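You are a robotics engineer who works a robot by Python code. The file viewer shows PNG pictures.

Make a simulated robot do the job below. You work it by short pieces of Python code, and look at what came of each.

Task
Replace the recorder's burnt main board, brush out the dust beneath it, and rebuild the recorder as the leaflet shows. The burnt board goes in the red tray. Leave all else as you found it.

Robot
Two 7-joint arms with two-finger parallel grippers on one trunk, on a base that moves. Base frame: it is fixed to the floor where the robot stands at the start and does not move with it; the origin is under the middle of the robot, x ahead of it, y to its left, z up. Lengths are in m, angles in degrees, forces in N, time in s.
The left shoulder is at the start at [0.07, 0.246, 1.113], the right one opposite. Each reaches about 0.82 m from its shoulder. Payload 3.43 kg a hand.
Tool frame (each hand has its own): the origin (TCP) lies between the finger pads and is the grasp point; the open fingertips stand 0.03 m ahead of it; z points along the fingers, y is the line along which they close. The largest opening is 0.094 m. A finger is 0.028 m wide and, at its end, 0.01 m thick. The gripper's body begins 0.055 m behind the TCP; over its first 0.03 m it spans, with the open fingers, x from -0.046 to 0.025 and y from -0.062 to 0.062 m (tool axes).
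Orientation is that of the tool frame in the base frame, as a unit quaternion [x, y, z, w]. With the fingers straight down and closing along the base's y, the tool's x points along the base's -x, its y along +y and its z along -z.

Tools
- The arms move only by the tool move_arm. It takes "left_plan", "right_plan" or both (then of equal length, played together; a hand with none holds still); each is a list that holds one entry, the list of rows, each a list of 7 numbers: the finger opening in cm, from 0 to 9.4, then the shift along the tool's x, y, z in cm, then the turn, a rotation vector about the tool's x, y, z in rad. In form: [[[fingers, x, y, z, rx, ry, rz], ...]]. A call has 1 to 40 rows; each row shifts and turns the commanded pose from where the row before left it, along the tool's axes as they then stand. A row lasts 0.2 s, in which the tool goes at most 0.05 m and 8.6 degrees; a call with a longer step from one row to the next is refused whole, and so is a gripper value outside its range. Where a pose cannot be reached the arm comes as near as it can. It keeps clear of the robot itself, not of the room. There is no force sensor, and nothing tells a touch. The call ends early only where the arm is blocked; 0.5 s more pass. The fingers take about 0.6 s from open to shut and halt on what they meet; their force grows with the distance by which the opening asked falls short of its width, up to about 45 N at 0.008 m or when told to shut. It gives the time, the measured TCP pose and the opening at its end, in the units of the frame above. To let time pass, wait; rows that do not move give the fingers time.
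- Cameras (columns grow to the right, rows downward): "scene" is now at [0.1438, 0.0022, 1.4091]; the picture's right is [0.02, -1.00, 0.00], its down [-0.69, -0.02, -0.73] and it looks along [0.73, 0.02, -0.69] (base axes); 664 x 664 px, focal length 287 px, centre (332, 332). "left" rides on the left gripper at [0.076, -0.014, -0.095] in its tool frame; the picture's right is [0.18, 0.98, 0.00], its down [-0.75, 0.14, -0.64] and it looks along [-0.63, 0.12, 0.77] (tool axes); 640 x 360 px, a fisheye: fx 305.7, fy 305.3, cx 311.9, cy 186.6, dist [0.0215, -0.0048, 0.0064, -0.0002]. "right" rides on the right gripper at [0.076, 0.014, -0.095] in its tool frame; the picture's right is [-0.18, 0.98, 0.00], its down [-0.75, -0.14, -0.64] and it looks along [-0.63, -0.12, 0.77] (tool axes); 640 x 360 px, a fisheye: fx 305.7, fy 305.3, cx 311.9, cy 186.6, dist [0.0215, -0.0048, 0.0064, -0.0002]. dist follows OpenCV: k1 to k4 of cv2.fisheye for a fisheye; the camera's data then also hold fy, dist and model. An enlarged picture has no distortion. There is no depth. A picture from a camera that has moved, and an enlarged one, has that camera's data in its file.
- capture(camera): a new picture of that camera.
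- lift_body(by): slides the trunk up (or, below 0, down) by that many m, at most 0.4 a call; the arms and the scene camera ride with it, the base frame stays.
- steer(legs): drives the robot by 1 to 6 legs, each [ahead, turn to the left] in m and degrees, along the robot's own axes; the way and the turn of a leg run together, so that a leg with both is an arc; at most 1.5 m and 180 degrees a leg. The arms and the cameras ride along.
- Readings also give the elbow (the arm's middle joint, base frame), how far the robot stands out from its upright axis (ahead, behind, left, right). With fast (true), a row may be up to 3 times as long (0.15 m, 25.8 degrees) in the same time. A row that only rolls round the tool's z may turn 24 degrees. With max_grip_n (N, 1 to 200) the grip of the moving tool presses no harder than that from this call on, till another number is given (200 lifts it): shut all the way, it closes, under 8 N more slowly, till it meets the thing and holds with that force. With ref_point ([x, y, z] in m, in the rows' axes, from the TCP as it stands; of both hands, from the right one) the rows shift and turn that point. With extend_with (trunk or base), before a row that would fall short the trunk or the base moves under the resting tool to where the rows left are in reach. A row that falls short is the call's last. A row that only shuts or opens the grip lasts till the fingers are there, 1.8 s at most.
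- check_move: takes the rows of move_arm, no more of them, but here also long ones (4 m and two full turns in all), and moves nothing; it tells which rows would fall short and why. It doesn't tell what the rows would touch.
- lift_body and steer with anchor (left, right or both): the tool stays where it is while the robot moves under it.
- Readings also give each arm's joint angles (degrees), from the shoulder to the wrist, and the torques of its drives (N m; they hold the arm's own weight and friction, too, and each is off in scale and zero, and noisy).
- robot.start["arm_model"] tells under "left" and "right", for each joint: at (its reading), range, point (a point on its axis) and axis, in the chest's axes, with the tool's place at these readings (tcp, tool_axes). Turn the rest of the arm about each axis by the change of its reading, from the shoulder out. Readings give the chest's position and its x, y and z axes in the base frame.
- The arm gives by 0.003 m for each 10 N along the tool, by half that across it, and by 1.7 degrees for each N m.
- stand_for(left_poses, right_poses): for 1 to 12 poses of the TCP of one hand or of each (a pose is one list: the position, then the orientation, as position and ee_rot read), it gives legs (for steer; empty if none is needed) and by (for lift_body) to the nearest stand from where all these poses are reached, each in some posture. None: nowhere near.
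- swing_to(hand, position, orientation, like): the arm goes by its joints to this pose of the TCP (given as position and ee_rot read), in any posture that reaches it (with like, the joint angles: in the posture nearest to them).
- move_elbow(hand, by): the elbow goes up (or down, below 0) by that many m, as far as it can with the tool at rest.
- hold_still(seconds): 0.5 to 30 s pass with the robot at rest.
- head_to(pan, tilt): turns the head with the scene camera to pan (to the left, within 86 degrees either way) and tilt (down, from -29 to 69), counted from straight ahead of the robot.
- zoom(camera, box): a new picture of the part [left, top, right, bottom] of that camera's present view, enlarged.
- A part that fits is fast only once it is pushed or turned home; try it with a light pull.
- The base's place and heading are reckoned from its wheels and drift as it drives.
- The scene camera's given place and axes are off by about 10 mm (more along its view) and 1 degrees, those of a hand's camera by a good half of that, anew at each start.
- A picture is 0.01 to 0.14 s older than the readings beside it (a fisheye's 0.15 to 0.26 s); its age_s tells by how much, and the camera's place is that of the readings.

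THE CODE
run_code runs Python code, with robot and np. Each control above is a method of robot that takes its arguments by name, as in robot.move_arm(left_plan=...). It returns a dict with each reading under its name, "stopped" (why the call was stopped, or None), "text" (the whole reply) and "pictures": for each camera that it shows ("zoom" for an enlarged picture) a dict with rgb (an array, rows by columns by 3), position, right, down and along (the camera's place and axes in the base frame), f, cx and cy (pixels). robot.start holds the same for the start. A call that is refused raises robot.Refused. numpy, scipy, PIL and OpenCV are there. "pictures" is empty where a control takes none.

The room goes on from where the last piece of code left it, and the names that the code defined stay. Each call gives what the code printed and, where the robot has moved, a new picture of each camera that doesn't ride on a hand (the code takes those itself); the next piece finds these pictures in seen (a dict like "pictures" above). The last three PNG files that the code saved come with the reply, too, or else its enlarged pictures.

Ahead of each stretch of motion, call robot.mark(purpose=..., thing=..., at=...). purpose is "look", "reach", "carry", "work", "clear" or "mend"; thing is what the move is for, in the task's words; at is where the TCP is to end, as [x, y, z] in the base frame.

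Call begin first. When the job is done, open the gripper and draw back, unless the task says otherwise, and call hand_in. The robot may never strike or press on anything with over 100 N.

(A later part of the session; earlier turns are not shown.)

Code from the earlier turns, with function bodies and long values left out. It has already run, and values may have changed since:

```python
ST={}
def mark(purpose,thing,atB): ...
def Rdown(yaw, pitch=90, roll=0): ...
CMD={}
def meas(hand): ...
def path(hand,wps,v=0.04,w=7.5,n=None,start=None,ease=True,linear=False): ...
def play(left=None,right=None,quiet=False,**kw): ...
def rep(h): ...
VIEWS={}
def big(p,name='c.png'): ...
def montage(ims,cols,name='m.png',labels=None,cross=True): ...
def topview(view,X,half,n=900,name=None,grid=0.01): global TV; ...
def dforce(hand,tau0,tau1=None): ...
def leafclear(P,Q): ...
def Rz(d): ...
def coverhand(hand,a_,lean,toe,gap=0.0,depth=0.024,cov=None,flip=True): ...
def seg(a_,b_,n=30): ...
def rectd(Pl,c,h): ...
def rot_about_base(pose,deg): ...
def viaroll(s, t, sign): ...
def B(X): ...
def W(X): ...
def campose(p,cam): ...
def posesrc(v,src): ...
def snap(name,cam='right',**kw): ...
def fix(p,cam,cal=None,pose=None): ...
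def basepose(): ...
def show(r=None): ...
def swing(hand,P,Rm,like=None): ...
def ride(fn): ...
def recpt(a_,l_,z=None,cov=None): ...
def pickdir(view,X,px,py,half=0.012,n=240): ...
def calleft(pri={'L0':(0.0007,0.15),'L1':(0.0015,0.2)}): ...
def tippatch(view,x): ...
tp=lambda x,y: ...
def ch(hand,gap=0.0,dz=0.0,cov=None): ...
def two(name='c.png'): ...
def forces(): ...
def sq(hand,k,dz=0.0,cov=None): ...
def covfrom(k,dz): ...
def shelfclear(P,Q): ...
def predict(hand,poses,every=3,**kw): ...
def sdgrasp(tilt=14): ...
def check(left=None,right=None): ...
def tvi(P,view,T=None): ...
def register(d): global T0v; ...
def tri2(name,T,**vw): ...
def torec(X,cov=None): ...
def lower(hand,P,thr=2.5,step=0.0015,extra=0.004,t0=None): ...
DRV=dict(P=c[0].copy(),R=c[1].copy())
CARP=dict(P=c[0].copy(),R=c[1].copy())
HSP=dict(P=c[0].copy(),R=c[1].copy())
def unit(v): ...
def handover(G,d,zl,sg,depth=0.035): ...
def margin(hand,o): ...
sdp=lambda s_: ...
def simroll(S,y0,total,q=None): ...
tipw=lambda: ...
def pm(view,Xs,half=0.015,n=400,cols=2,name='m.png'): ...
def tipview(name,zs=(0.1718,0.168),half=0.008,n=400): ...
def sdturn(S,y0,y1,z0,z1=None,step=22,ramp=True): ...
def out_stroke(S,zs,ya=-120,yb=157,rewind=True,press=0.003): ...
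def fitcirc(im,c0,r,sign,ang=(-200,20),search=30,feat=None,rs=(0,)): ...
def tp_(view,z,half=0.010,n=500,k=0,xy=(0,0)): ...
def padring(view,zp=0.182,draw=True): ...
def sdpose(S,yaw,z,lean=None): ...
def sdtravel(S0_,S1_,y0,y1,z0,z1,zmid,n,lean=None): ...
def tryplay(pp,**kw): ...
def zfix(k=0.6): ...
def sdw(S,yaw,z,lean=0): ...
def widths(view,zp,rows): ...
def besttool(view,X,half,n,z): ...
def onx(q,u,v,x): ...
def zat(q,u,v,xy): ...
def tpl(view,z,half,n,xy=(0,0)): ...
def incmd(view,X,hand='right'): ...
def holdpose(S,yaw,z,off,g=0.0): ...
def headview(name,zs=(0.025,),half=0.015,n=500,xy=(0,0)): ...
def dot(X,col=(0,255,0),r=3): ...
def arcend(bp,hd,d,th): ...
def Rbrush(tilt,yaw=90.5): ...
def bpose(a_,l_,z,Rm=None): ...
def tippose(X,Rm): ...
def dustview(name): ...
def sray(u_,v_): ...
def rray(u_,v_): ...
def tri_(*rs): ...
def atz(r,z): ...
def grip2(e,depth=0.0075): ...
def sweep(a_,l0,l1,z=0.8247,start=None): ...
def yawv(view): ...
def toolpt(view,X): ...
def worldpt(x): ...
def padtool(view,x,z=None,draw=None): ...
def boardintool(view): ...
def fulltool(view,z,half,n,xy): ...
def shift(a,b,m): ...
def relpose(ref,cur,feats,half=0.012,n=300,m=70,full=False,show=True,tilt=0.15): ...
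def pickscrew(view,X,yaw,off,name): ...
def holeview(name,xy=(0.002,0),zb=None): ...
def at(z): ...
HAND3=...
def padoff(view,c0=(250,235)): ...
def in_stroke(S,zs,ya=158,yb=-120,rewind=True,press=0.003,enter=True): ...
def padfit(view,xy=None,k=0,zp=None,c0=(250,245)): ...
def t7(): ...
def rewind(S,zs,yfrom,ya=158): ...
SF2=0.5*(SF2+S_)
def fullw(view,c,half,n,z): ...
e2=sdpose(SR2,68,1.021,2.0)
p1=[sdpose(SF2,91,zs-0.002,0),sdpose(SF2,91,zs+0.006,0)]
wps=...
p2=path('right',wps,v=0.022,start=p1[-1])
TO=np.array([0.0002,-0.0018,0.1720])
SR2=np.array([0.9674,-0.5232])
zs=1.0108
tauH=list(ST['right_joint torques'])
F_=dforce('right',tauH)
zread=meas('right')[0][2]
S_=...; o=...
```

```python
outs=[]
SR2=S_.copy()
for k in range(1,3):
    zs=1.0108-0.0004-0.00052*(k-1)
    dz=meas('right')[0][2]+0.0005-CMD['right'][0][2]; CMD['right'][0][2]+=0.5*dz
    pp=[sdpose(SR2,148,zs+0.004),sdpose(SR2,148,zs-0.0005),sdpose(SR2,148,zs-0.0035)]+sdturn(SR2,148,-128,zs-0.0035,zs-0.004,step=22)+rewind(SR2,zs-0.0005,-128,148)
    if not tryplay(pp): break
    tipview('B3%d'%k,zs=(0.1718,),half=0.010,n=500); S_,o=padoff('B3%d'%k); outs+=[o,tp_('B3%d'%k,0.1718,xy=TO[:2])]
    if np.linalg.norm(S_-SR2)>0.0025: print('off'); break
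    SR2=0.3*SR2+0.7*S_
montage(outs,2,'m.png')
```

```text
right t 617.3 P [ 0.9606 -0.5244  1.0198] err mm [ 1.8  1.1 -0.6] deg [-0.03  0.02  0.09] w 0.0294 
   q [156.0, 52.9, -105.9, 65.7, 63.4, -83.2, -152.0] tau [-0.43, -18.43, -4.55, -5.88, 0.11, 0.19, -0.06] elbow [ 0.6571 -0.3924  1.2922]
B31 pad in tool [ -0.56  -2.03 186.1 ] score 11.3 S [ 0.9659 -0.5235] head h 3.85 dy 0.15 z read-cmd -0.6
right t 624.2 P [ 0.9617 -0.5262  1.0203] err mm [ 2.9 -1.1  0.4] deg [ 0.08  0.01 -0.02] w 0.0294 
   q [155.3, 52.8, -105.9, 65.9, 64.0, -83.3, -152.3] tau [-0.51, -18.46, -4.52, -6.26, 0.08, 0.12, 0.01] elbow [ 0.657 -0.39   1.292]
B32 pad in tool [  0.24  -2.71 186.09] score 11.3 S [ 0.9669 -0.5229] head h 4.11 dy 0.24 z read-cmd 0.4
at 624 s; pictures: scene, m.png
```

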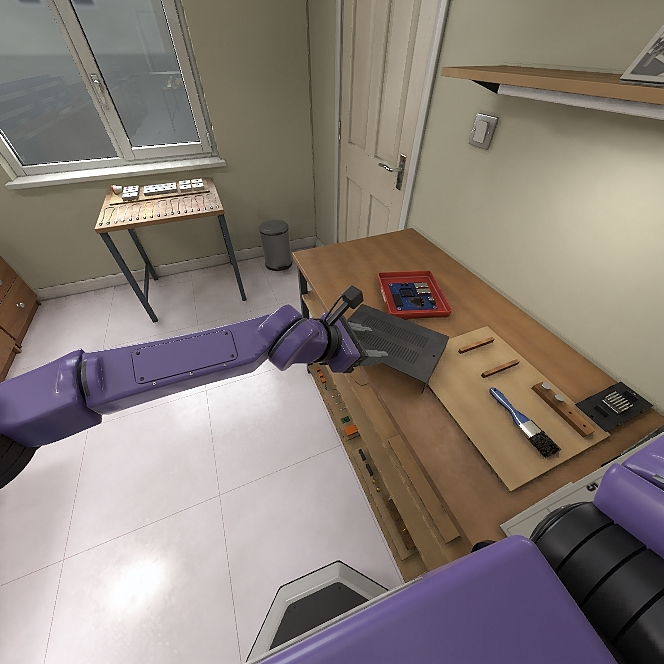

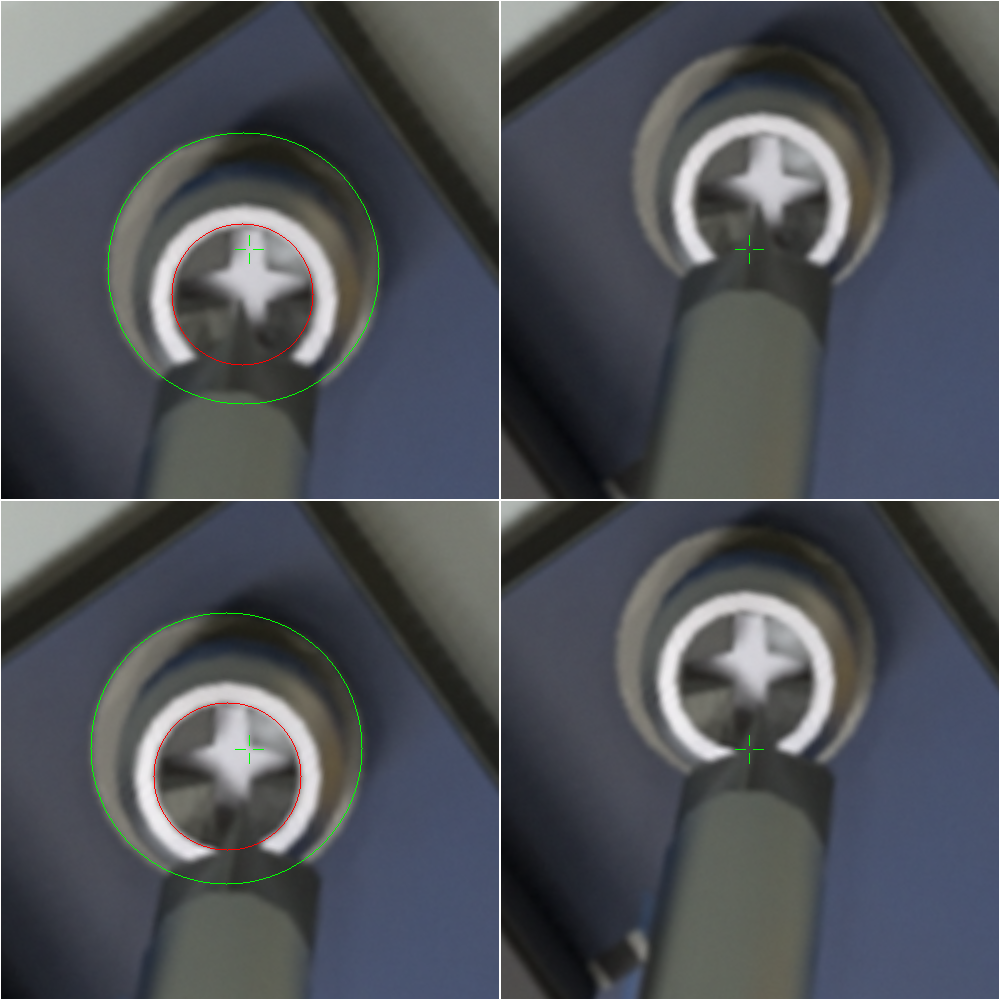

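```python
outs=[]; tight=False
def partstroke(S,zs,ys,press=0.0035,ya=148,thr=0.09):
    pp=[sdpose(S,ya,zs+0.004),sdpose(S,ya,zs-0.0005),sdpose(S,ya,zs-press)]; y=ya
    for y1 in ys:
        play(right=pp+sdturn(S,y,y1,zs-press,zs-press-0.0002,step=23.6,ramp=abs(y1-y)>100),quiet=True); pp=[]; y=y1
        print(y,t7(),ST['right_joint torques'])
        if t7()[0]>thr: return y,True
    return y,False
for k in range(3,5):
    zs=1.0108-0.0004-0.00052*(k-1)
    dz=meas('right')[0][2]+0.0005-CMD['right'][0][2]; CMD['right'][0][2]+=0.5*dz
    y,tight=partstroke(SR2,zs,(-128,) if k==3 else (10,-128))
    if tight: break
    play(right=rewind(SR2,zs-0.0005,-128,148),quiet=True)
    tipview('B3%d'%k,zs=(0.1718,),half=0.010,n=500); S_,o=padoff('B3%d'%k); outs+=[o,tp_('B3%d'%k,0.1718,xy=TO[:2])]
    if np.linalg.norm(S_-SR2)>0.0025: print('off'); break
    SR2=0.3*SR2+0.7*S_
montage(outs,2,'m.png')
```

```text
-128 (0.04, -0.3, np.float64(2.5)) [1.11, -13.25, -5.34, -4.49, 0.43, 0.38, 0.04]
B33 pad in tool [ -0.2   -0.98 185.23] score 11.7 S [ 0.9663 -0.5236] head h 2.8 dy 0.08 z read-cmd -0.3
10 (0.01, -0.16, np.float64(3.3)) [0.54, -13.82, -4.14, -4.32, 0.44, -0.13, 0.01]
-128 (0.01, -0.46, np.float64(3.3)) [1.31, -13.85, -4.69, -3.77, 0.49, 0.28, 0.01]
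B34 pad in tool [ -0.95  -1.37 185.02] score 9.9 S [ 0.9657 -0.5232] head h 2.39 dy 0.12 z read-cmd 0.4
at 639 s; pictures: scene, m.png
```

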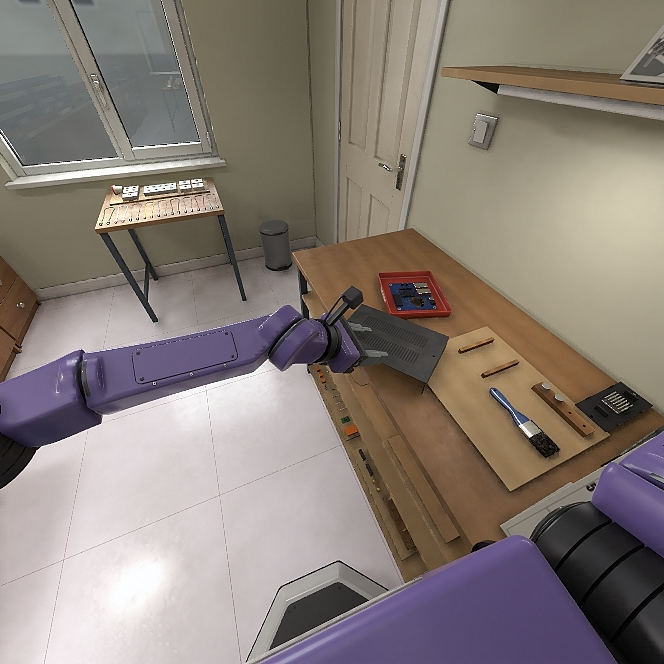

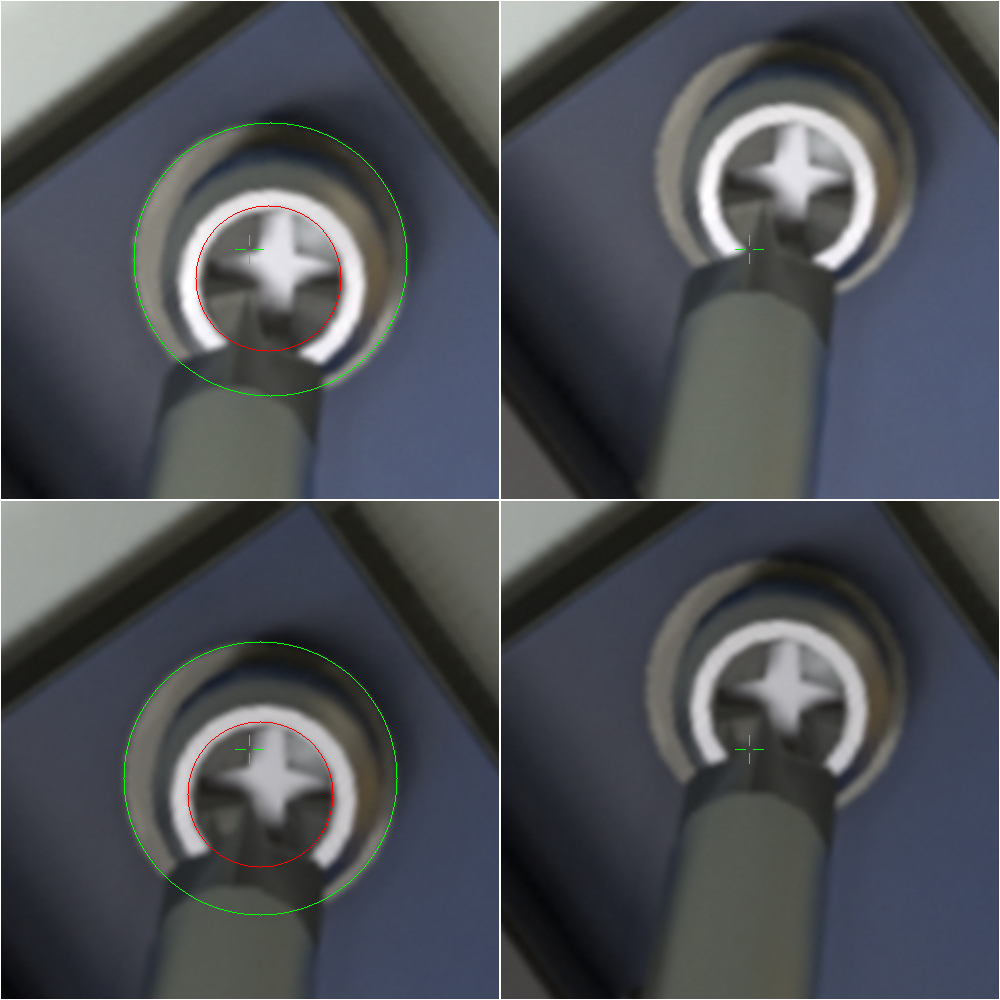

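```python
k=5; zs=1.0108-0.0004-0.00052*(k-1)
dz=meas('right')[0][2]+0.0005-CMD['right'][0][2]; CMD['right'][0][2]+=0.5*dz
y,tight=partstroke(SR2,zs,(13,-34,-81,-128),press=0.004)
if not tight:
    play(right=rewind(SR2,zs-0.0005,-128,148),quiet=True)
    tipview('B35',zs=(0.1718,),half=0.010,n=500); S_,o=padoff('B35')
    if np.linalg.norm(S_-SR2)<0.0025:
        SR2=0.3*SR2+0.7*S_; k=6; zs=1.0108-0.0004-0.00052*(k-1)
        dz=meas('right')[0][2]+0.0005-CMD['right'][0][2]; CMD['right'][0][2]+=0.5*dz
        y,tight=partstroke(SR2,zs,(101,54,7,-40,-87,-128),press=0.0045)
print(y,tight)
tipview('B4',zs=(0.1718,),half=0.010,n=500)
montage([o,tp_('B4',0.1718,xy=TO[:2])],2,'m.png')
```

```text
13 (0.01, -0.25, np.float64(2.9)) [1.08, -12.63, -4.32, -3.83, 0.14, -0.17, 0.01]
-34 (0.0, 0.06, np.float64(2.6)) [0.75, -13.33, -3.68, -3.1, 0.24, -0.07, 0.0]
-81 (0.28, -0.99, np.float64(2.4)) [0.65, -13.28, -4.6, -3.05, 0.43, 0.35, 0.28]
-81 True
at 643 s; pictures: scene, m.png
```

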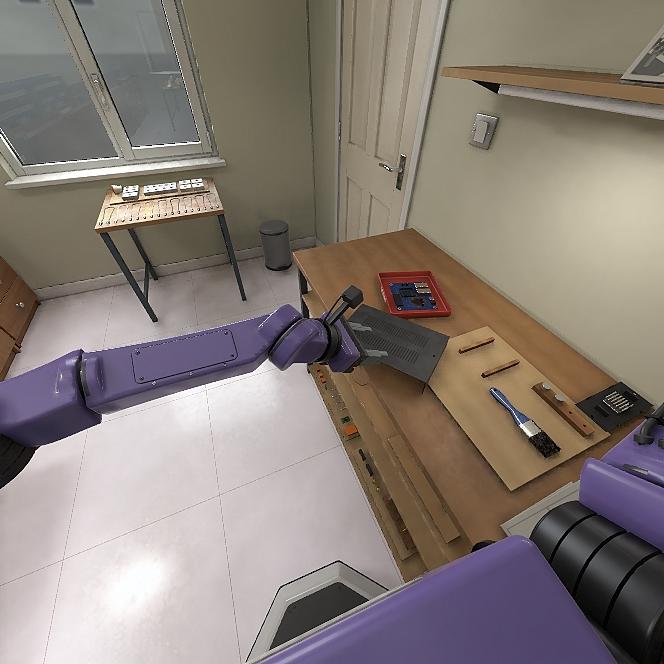

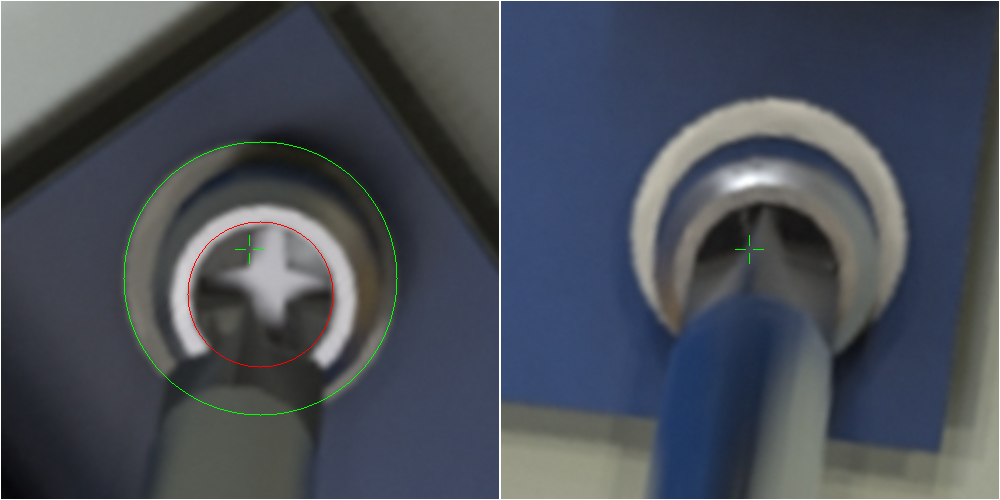

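```python
for y0_,y in ((-81,-97),(-97,-107)):
    play(right=sdturn(SR2,y0_,y,zs-0.0048,zs-0.0052,step=8.2,ramp=False),quiet=True); print(y,t7(),ST['right_joint torques'])
    if t7()[0]>0.49: break
tipview('B5',zs=(0.1718,),half=0.010,n=500)
montage([tp_('B4',0.1718,xy=TO[:2]),tp_('B5',0.1718,xy=TO[:2])],2,'m.png'); big(VIEWS['B5']['full'])
print(HAND3)
```

```text
-97 (0.52, -1.11, np.float64(3.4)) [1.55, -11.6, -4.27, -3.07, 0.4, 0.31, 0.52]
{'right': [array([ 0.4919, -0.0397,  1.0396]), array([[-0.075 ,  0.8012, -0.5937],
       [ 0.982 ,  0.1628,  0.0955],
       [ 0.1732, -0.5758, -0.799 ]]), 0.0], 'left': [array([ 0.4391, -0.0375,  1.0063]), array([[ 0.5968,  0.0762,  0.7988],
       [-0.0997, -0.9807,  0.168 ],
       [ 0.7962, -0.1799, -0.5777]]), 0.0], 'mr': (array([ 0.493 , -0.0397,  1.0381]), array([[-0.0727,  0.8026, -0.592 ],
       [ 0.9821,  0.1611,  0.0978],
       [ 0.1739, -0.5743, -0.8   ]])), 'ml': (array([ 0.439 , -0.0381,  1.0078]), array([[ 0.5966,  0.0777,  0.7988],
       [-0.0997, -0.9804,  0.1698],
       [ 0.7963, -0.181 , -0.5772]]))}
at 644 s; pictures: scene, m.png, c.png
```

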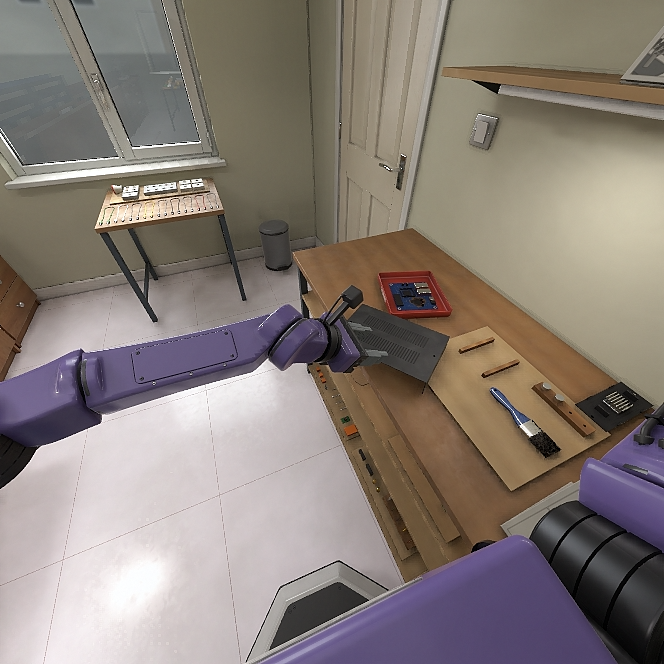

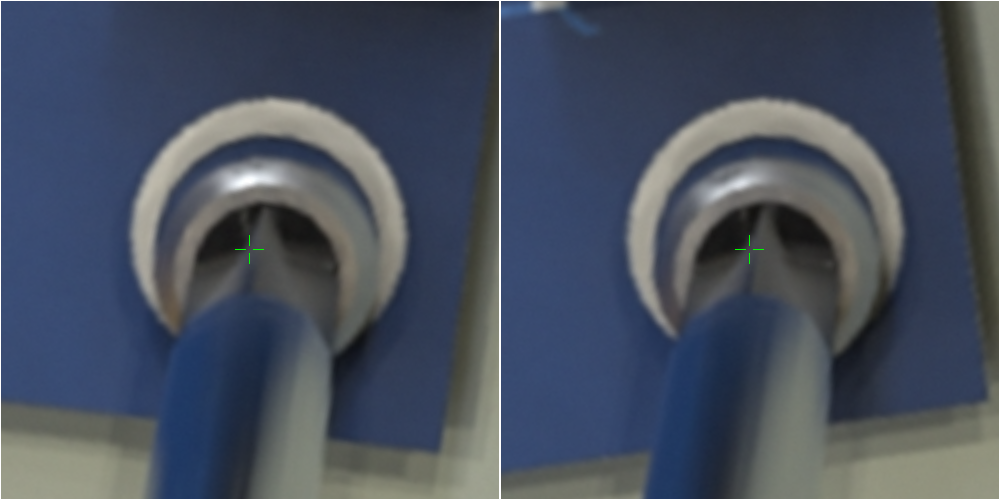

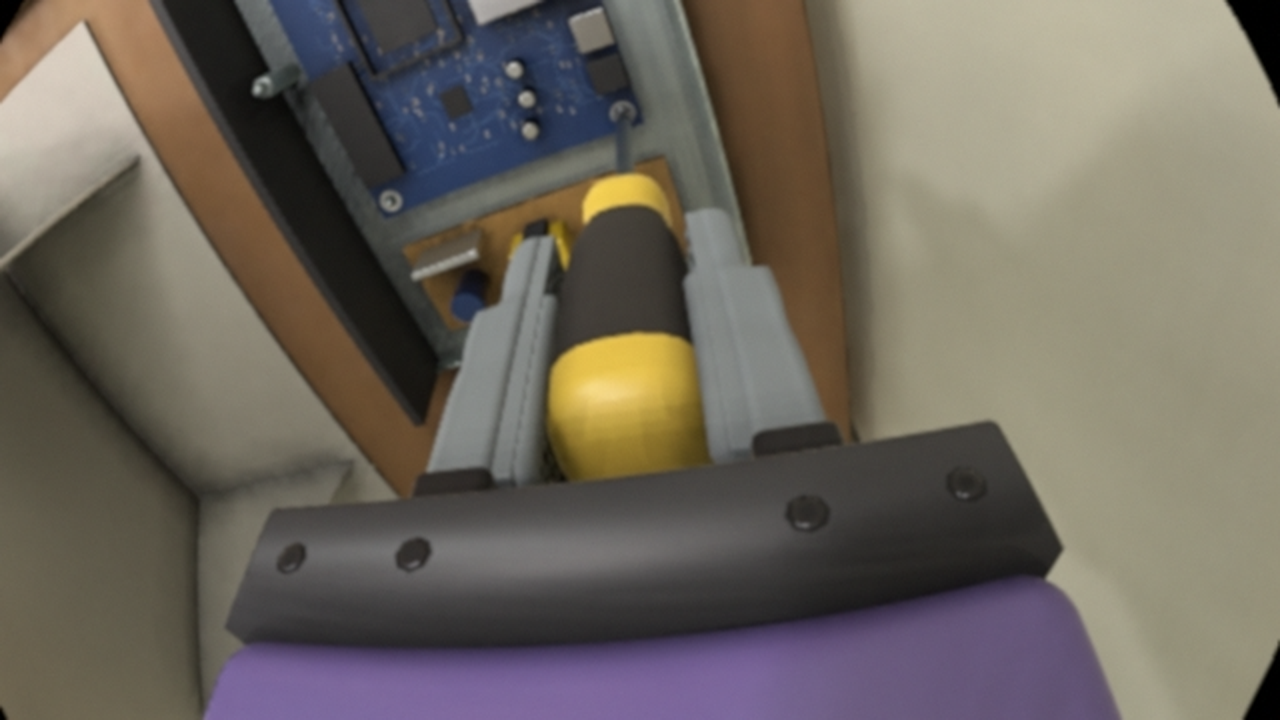

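```python
p1=[sdpose(SR2,-91,zs-0.002),sdpose(SR2,-91,zs+0.008)]
drift=np.array([0.0015,0.0,0.0])
Ph=HAND3['right'][0]-drift; Rh=HAND3['right'][1]
wps=[sdpose(SR2+np.array([-0.005,0.005]),-90,1.04,1.5),((0.905,-0.462,1.058),Rdown(-88),0.0),((0.825,-0.378,1.068),Rdown(-87),0.0),((0.63,-0.15,1.085),Rdown(-86),0.0),(Ph,Rh,0.0)]
p2=path('right',wps,v=0.042,start=p1[-1])
for p in p2: print(np.round(p[0],3),np.round(p[0]+p[1]@TO,3))
o=predict('right',p1+p2,every=4)
if check(right=p1+p2):
    mark('carry','screwdriver',Ph)
    r=play(right=p1+p2); LEAN=0.0
    rep('left')
    two()
```

```text
[ 0.959 -0.52   1.038] [ 0.962 -0.519  0.866]
[ 0.939 -0.497  1.051] [ 0.94  -0.497  0.879]
[ 0.907 -0.464  1.058] [ 0.905 -0.464  0.886]
[ 0.879 -0.435  1.062] [ 0.877 -0.435  0.89 ]
[ 0.851 -0.406  1.065] [ 0.849 -0.406  0.893]
[ 0.824 -0.376  1.068] [ 0.822 -0.376  0.896]
[ 0.797 -0.346  1.071] [ 0.795 -0.345  0.899]
[ 0.77  -0.313  1.074] [ 0.768 -0.313  0.902]
[ 0.744 -0.281  1.077] [ 0.742 -0.281  0.905]
[ 0.718 -0.248  1.08 ] [ 0.716 -0.248  0.908]
[ 0.692 -0.217  1.082] [ 0.69  -0.217  0.91 ]
[ 0.666 -0.187  1.084] [ 0.664 -0.187  0.912]
[ 0.64  -0.159  1.085] [ 0.638 -0.159  0.913]
[ 0.613 -0.134  1.084] [ 0.598 -0.132  0.913]
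[ 0.586 -0.111  1.079] [ 0.55  -0.105  0.911]
[ 0.559 -0.089  1.07 ] [ 0.502 -0.079  0.908]
[ 0.532 -0.068  1.059] [ 0.455 -0.055  0.905]
[ 0.504 -0.049  1.046] [ 0.409 -0.034  0.904]
[ 0.49 -0.04  1.04] [ 0.387 -0.023  0.903]
0 [ 140.   56. -105.   66.   81.  -89.   83.] elbow [ 0.667 -0.363  1.259] wrist [ 0.955 -0.523  1.196] leaf 0.169 shelf 0.153 err 0.0
4 [ 137.   39. -102.   82.   80.  -92.   83.] elbow [ 0.617 -0.305  1.304] wrist [ 0.907 -0.464  1.248] leaf 0.205 shelf 0.109 err 0.0001
8 [129.  10. -94. 108.  80. -90.  87.] elbow [ 0.492 -0.221  1.327] wrist [ 0.797 -0.345  1.261] leaf 0.203 shelf 0.115 err 0.0
12 [128. -17. -83. 117.  84. -94. 108.] elbow [ 0.36  -0.205  1.321] wrist [ 0.692 -0.217  1.272] leaf 0.243 shelf 0.175 err 0.0
16 [143. -21. -57. 112.  80. -95. 133.] elbow [ 0.333 -0.253  1.363] wrist [ 0.624 -0.118  1.265] leaf 0.279 shelf 0.236 err 0.0
20 [ 143.  -10.  -39.  105.   93. -101.  140.] elbow [ 0.382 -0.241  1.364] wrist [ 0.603 -0.058  1.191] leaf 0.279 shelf 0.295 err 0.0001
every row is in reach
right t 649.7 P [ 0.4925 -0.0406  1.0396] err mm [ 2.1 -0.9 -0. ] deg [-0.36  0.08 -0.1 ] w 0.0294 
   q [148.1, -2.4, -32.3, 105.0, 80.7, -90.8, 140.4] tau [13.15, -3.65, -2.36, -5.82, 0.48, -0.18, -0.02] elbow [ 0.417  -0.2628  1.3802]
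left t 649.7 P [ 0.3914 -0.0488  1.0425] err mm [ 0.2 -1.2  1.5] deg [ 0.27  0.06 -0.07] w 0.05 
   q [96.6, 9.3, 84.1, 94.6, 72.8, 36.0, -4.9] tau [16.23, 0.78, 10.96, 0.75, -0.25, -0.63, 0.26] elbow [-0.0909 -0.131   1.1791]
at 650 s; pictures: scene, c.png
```

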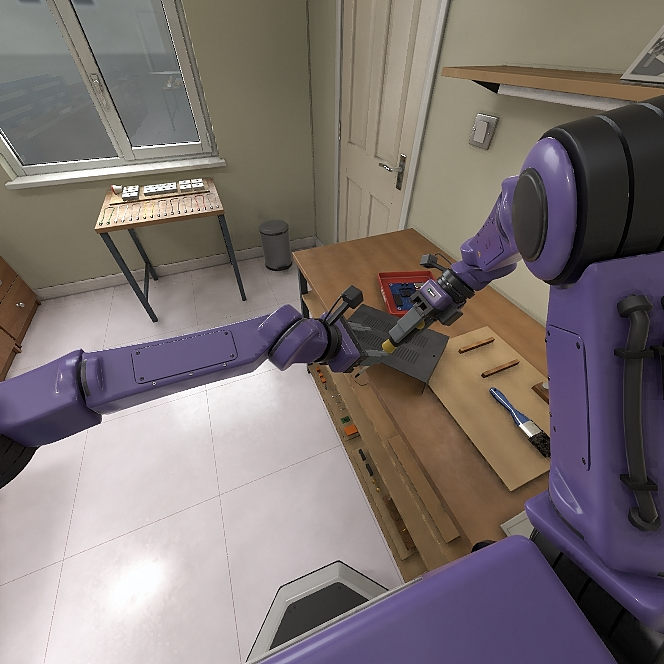

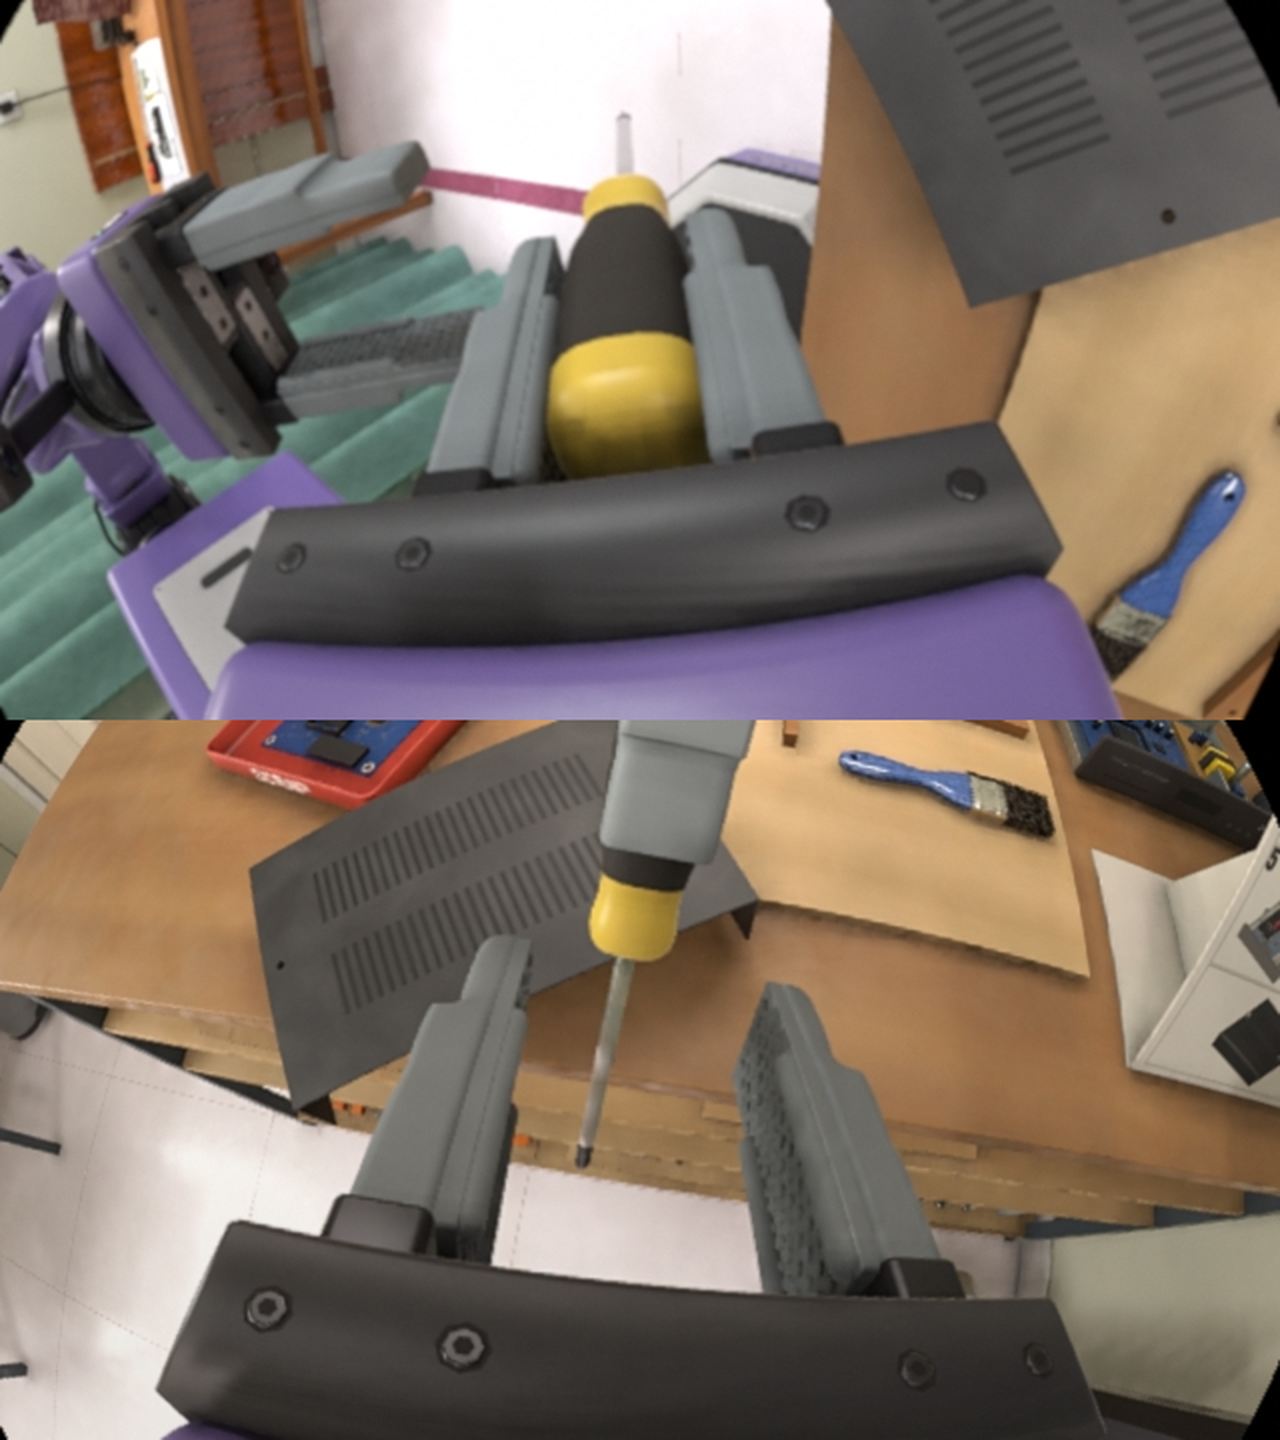

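```python
Pl=HAND3['left'][0]+HAND3['left'][1][:,2]*0.0005; Rl=HAND3['left'][1]
mark('reach','screwdriver',Pl)
play(left=path('left',[(Pl,Rl,4.2)],n=4)+[(Pl,Rl,0.0)],max_grip_n=200)
rep('right')
print(HSP);print(CARP);print(DRV)
two()
```

```text
left t 651.9 P [ 0.4389 -0.0383  1.0073] err mm [-0.6 -0.9  1.3] deg [ 0.02 -0.1  -0.03] w 0.0252 
   q [92.0, -1.0, 82.7, 81.6, 74.1, 33.6, -8.5] tau [16.88, 0.37, 10.95, 1.13, -0.16, -0.68, 0.36] elbow [-0.0419 -0.1316  1.1568]
right t 651.9 P [ 0.4941 -0.0396  1.0385] err mm [ 3.7  0.2 -1.1] deg [-0.21  0.12 -0.09] w 0.0294 
   q [148.0, -2.1, -32.3, 104.8, 80.7, -90.8, 140.3] tau [12.53, -3.5, -2.3, -5.73, 0.53, -0.22, -0.07] elbow [ 0.42   -0.2639  1.3823]
{'P': array([ 0.964 , -0.282 ,  0.8695]), 'R': array([[-0.9998, -0.0209,  0.    ],
       [-0.0209,  0.9998,  0.    ],
       [-0.    ,  0.    , -1.    ]])}
{'P': array([ 0.965 , -0.283 ,  0.8615]), 'R': array([[-0.9998, -0.0209,  0.    ],
       [-0.0209,  0.9998,  0.    ],
       [-0.    ,  0.    , -1.    ]])}
{'P': array([ 0.965 , -0.283 ,  0.8545]), 'R': array([[-0.9998, -0.0209,  0.    ],
       [-0.0209,  0.9998,  0.    ],
       [-0.    ,  0.    , -1.    ]])}
at 652 s; pictures: scene, c.png
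```

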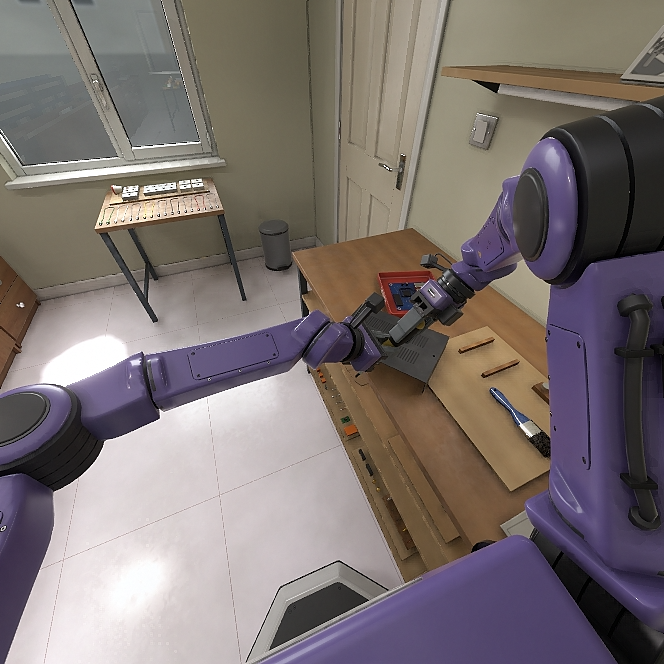

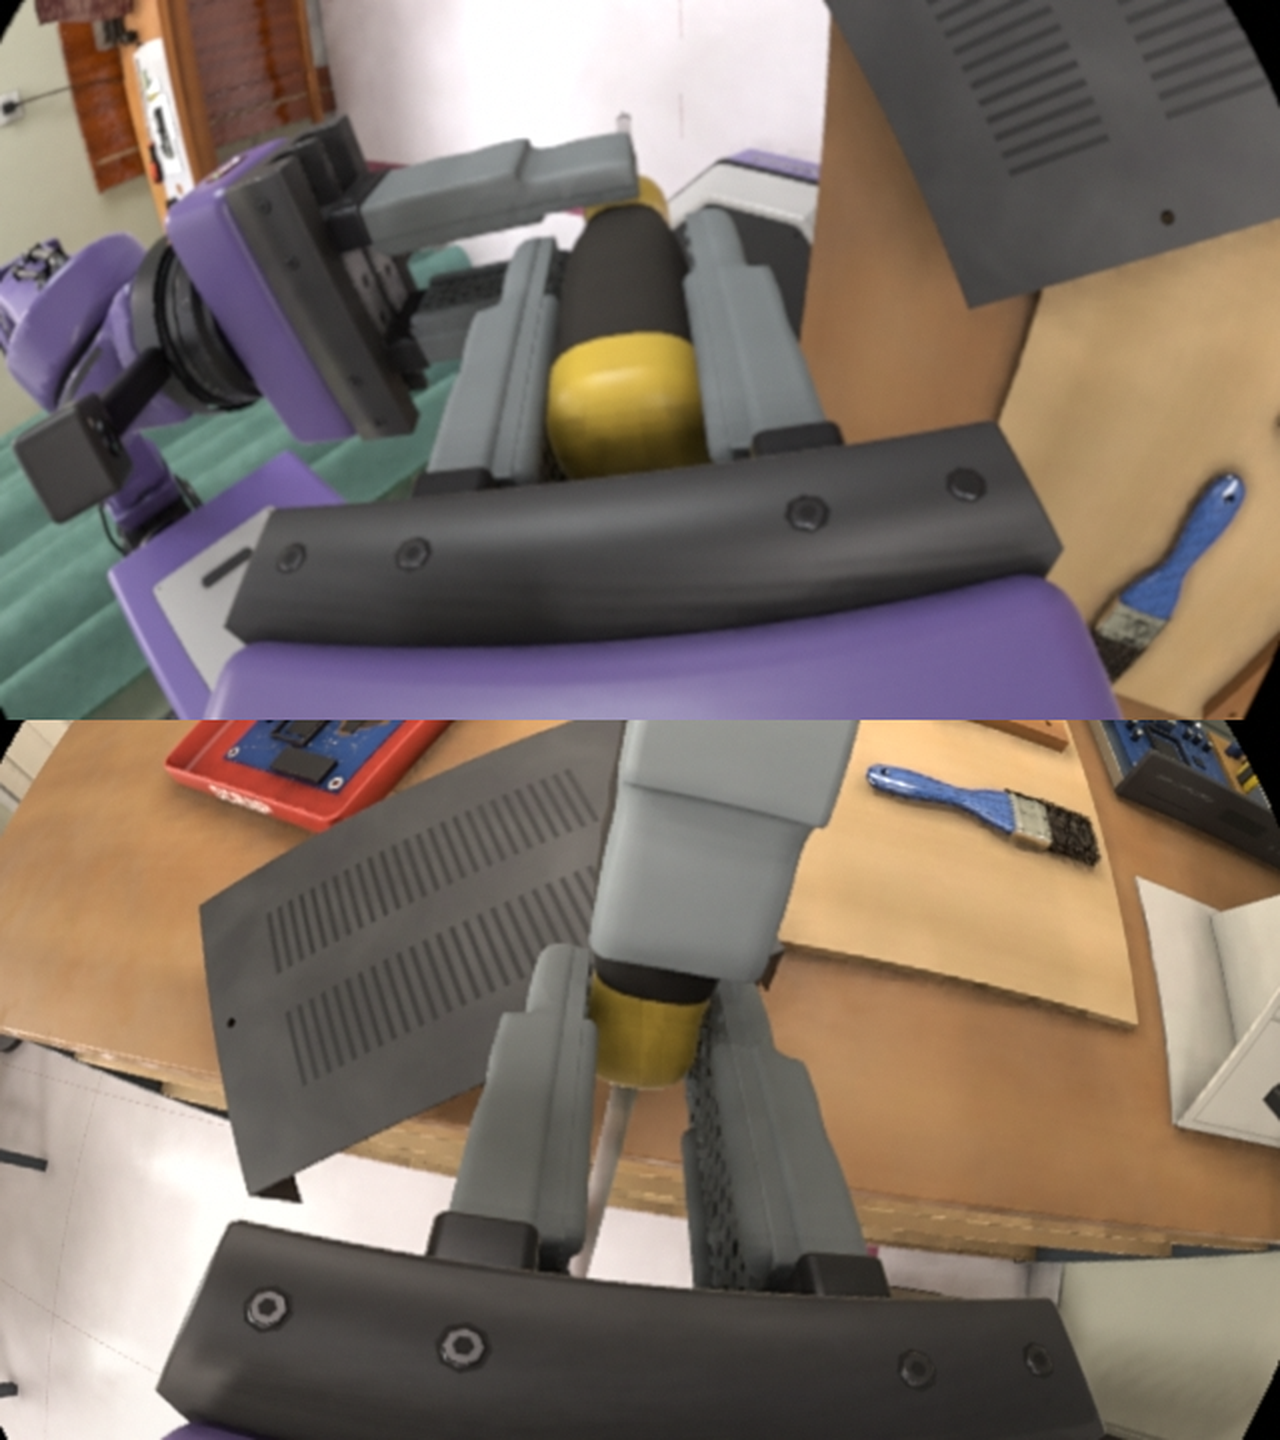

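```python
CMD['right'][0]=CMD['right'][0]+np.array([0.0022,0,0])
c=CMD['right']; P0_,R0_=np.array(c[0]),np.array(c[1])
p1=[(P0_,R0_,4.6)]+path('right',[(P0_+R0_@np.array([-0.008,0,-0.05]),R0_,4.6),(P0_+R0_@np.array([-0.045,0,-0.088]),R0_,4.8)],start=(P0_,R0_,4.6),n=4,ease=False)
Pp=np.array([0.964,-0.282,0.915])
p2=path('right',[((0.66,-0.15,1.095),Rdown(-66),5.2),((0.80,-0.23,1.03),Rdown(-30),5.6),((0.93,-0.275,0.96),Rdown(-2),5.6),(Pp,Rdown(1.2),5.6)],v=0.042,start=p1[-1])
o=predict('right',p1+p2,every=4)
if check(right=p1+p2):
    mark('clear','screwdriver',p1[-1][0]); play(right=p1,quiet=True)
    mark('reach','heat sink',HSP['P']); play(right=p2)
    rep('left')
    snap('C0','right',at=[np.array([0.964,-0.282,0.866])],h=70)
    a_=topview('C0',(0.964,-0.282,0.8665),0.04,800,name='t.png')
    big(VIEWS['C0']['full'])
    for n_ in ['f0','f1','f2','f3','f4']: print(n_,np.round(VIEWS[n_]['pose'][0],4),np.round(VIEWS[n_]['cmd'][0],4),VIEWS[n_]['w'],len(VIEWS[n_]['tiles']))
```

```text
0 [148.  -2. -32. 105.  81. -91. 141.] elbow [ 0.42  -0.263  1.382] wrist [ 0.606 -0.058  1.191] leaf 0.279 shelf 0.293 err 0.0
4 [ 158.    1.  -41.  106.   75. -102.  145.] elbow [ 0.437 -0.308  1.408] wrist [ 0.661 -0.11   1.254] leaf 0.279 shelf 0.211 err 0.0
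8 [154.  -9. -51. 107.  63. -92. 126.] elbow [ 0.392 -0.293  1.402] wrist [ 0.659 -0.128  1.283] leaf 0.279 shelf 0.197 err 0.0
12 [152.  -4. -60. 109.  50. -74.  91.] elbow [ 0.417 -0.287  1.398] wrist [ 0.707 -0.178  1.27 ] leaf 0.267 shelf 0.165 err 0.0
16 [151.  21. -65.  95.  39. -66.  52.] elbow [ 0.542 -0.305  1.372] wrist [ 0.827 -0.241  1.207] leaf 0.21 shelf 0.145 err 0.0
20 [144.  52. -59.  61.  31. -70.  30.] elbow [ 0.657 -0.342  1.268] wrist [ 0.953 -0.28   1.122] leaf 0.159 shelf 0.168 err 0.0
21 [141.  56. -56.  56.  30. -70.  29.] elbow [ 0.667 -0.345  1.247] wrist [ 0.964 -0.282  1.105] leaf 0.145 shelf 0.18 err 0.0
every row is in reach
right t 658.3 P [ 0.9634 -0.282   0.9144] err mm [-0.6 -0.  -0.6] deg [0.06 0.36 0.17] w 0.0554 
   q [141.2, 57.1, -55.4, 55.6, 29.2, -70.9, 30.0] tau [5.3, -15.02, -0.6, -6.76, -0.05, 0.08, 0.03] elbow [ 0.6664 -0.3454  1.246 ]
left t 658.3 P [ 0.4387 -0.0385  1.0075] err mm [-0.9 -1.1  1.5] deg [ 0.04  0.23 -0.2 ] w 0.0252 
   q [91.8, -1.0, 82.8, 81.6, 74.0, 33.4, -8.5] tau [16.82, 0.23, 11.17, 1.02, -0.25, -0.75, 0.3] elbow [-0.0395 -0.1349  1.1533]
f0 [ 0.8904 -0.4092  0.9651] [ 0.89  -0.41   0.965] 0.0802 21
f1 [ 0.8868 -0.4452  0.9189] [ 0.8867 -0.445   0.92  ] 0.0741 21
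f2 [ 0.8887 -0.4507  0.8695] [ 0.8884 -0.4504  0.8712] 0.0456 10
f3 [ 0.8877 -0.4496  0.8753] [ 0.8884 -0.4504  0.8752] 0.0389 10
f4 [ 0.9651 -0.2827  0.8799] [ 0.964  -0.282   0.8805] 0.0389 1
at 658 s; pictures: scene, t.png, c.png
```

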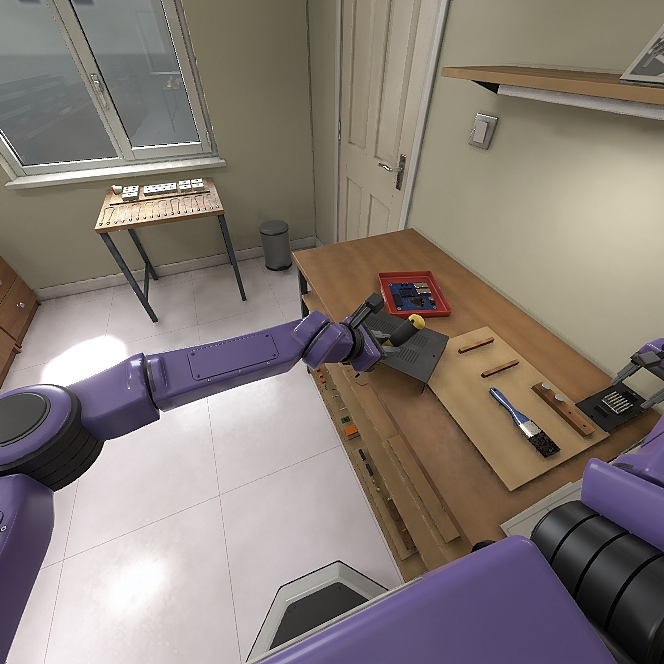

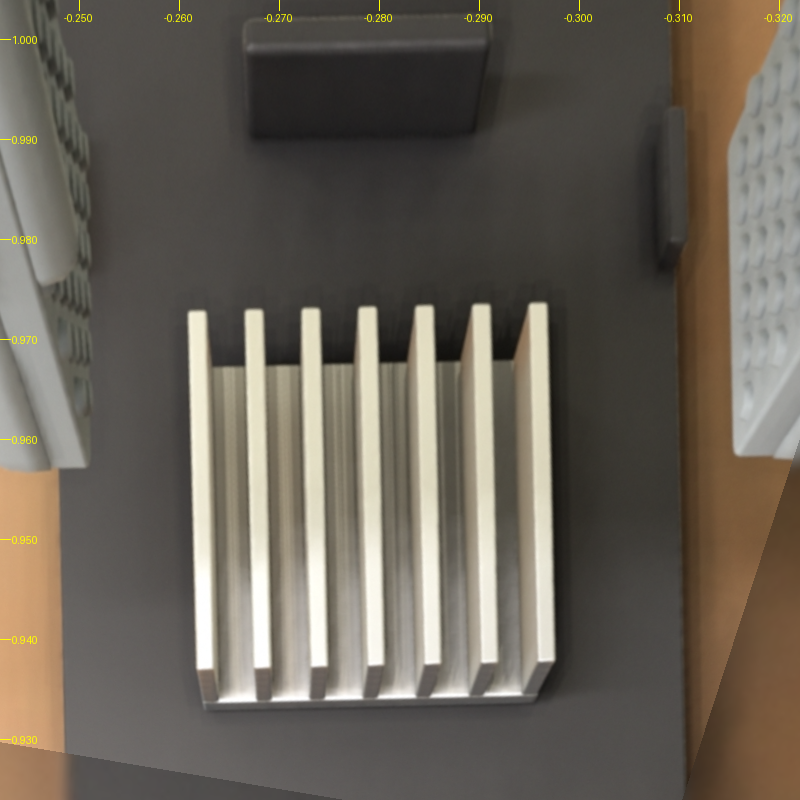

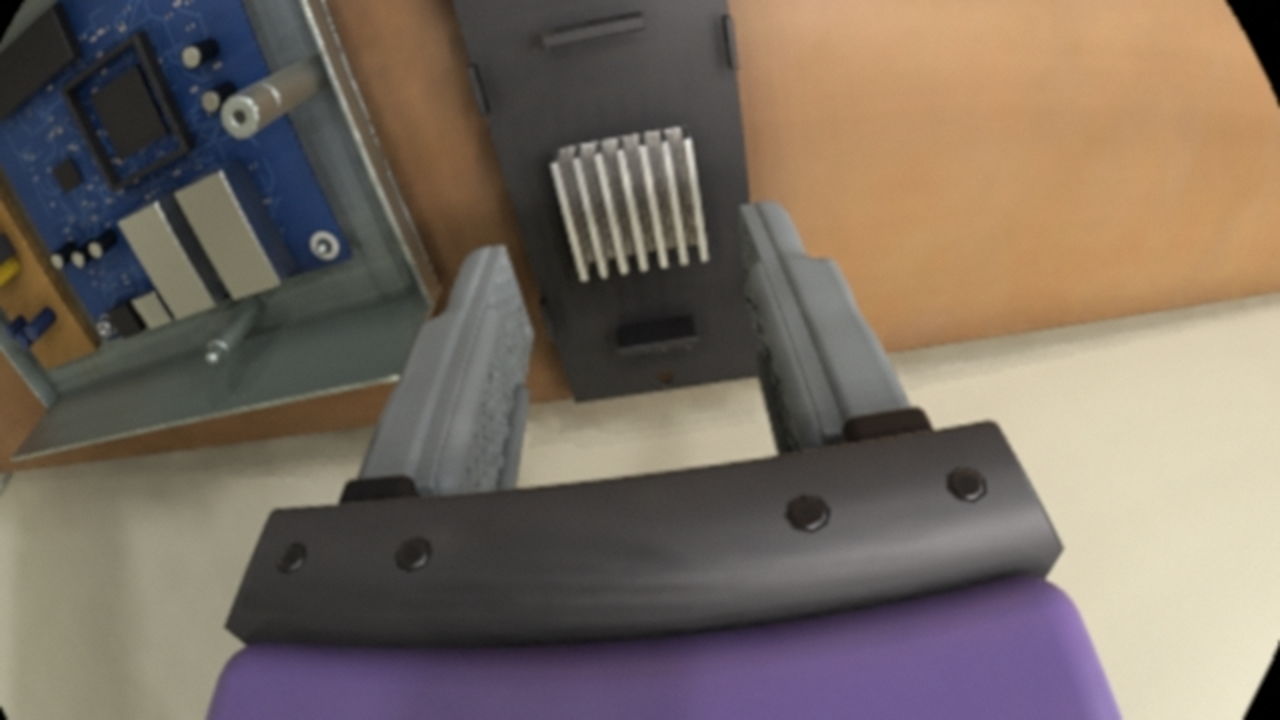

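```python
zt=0.8497
a_=topview('C0',(0.962,-0.282,zt),0.03,900,name='t.png',grid=0.005)
def toolimg(view,z,half=0.03,n=600,xy=(0,0)):
    o=besttool(view,np.array([xy[0],xy[1],z]),half,n,z); return o
montage([toolimg('f3',0.8712-0.8514),toolimg('f4',0.8712-0.8514)],2,'m.png')
```

```text
at 658 s; pictures: t.png, m.png
```

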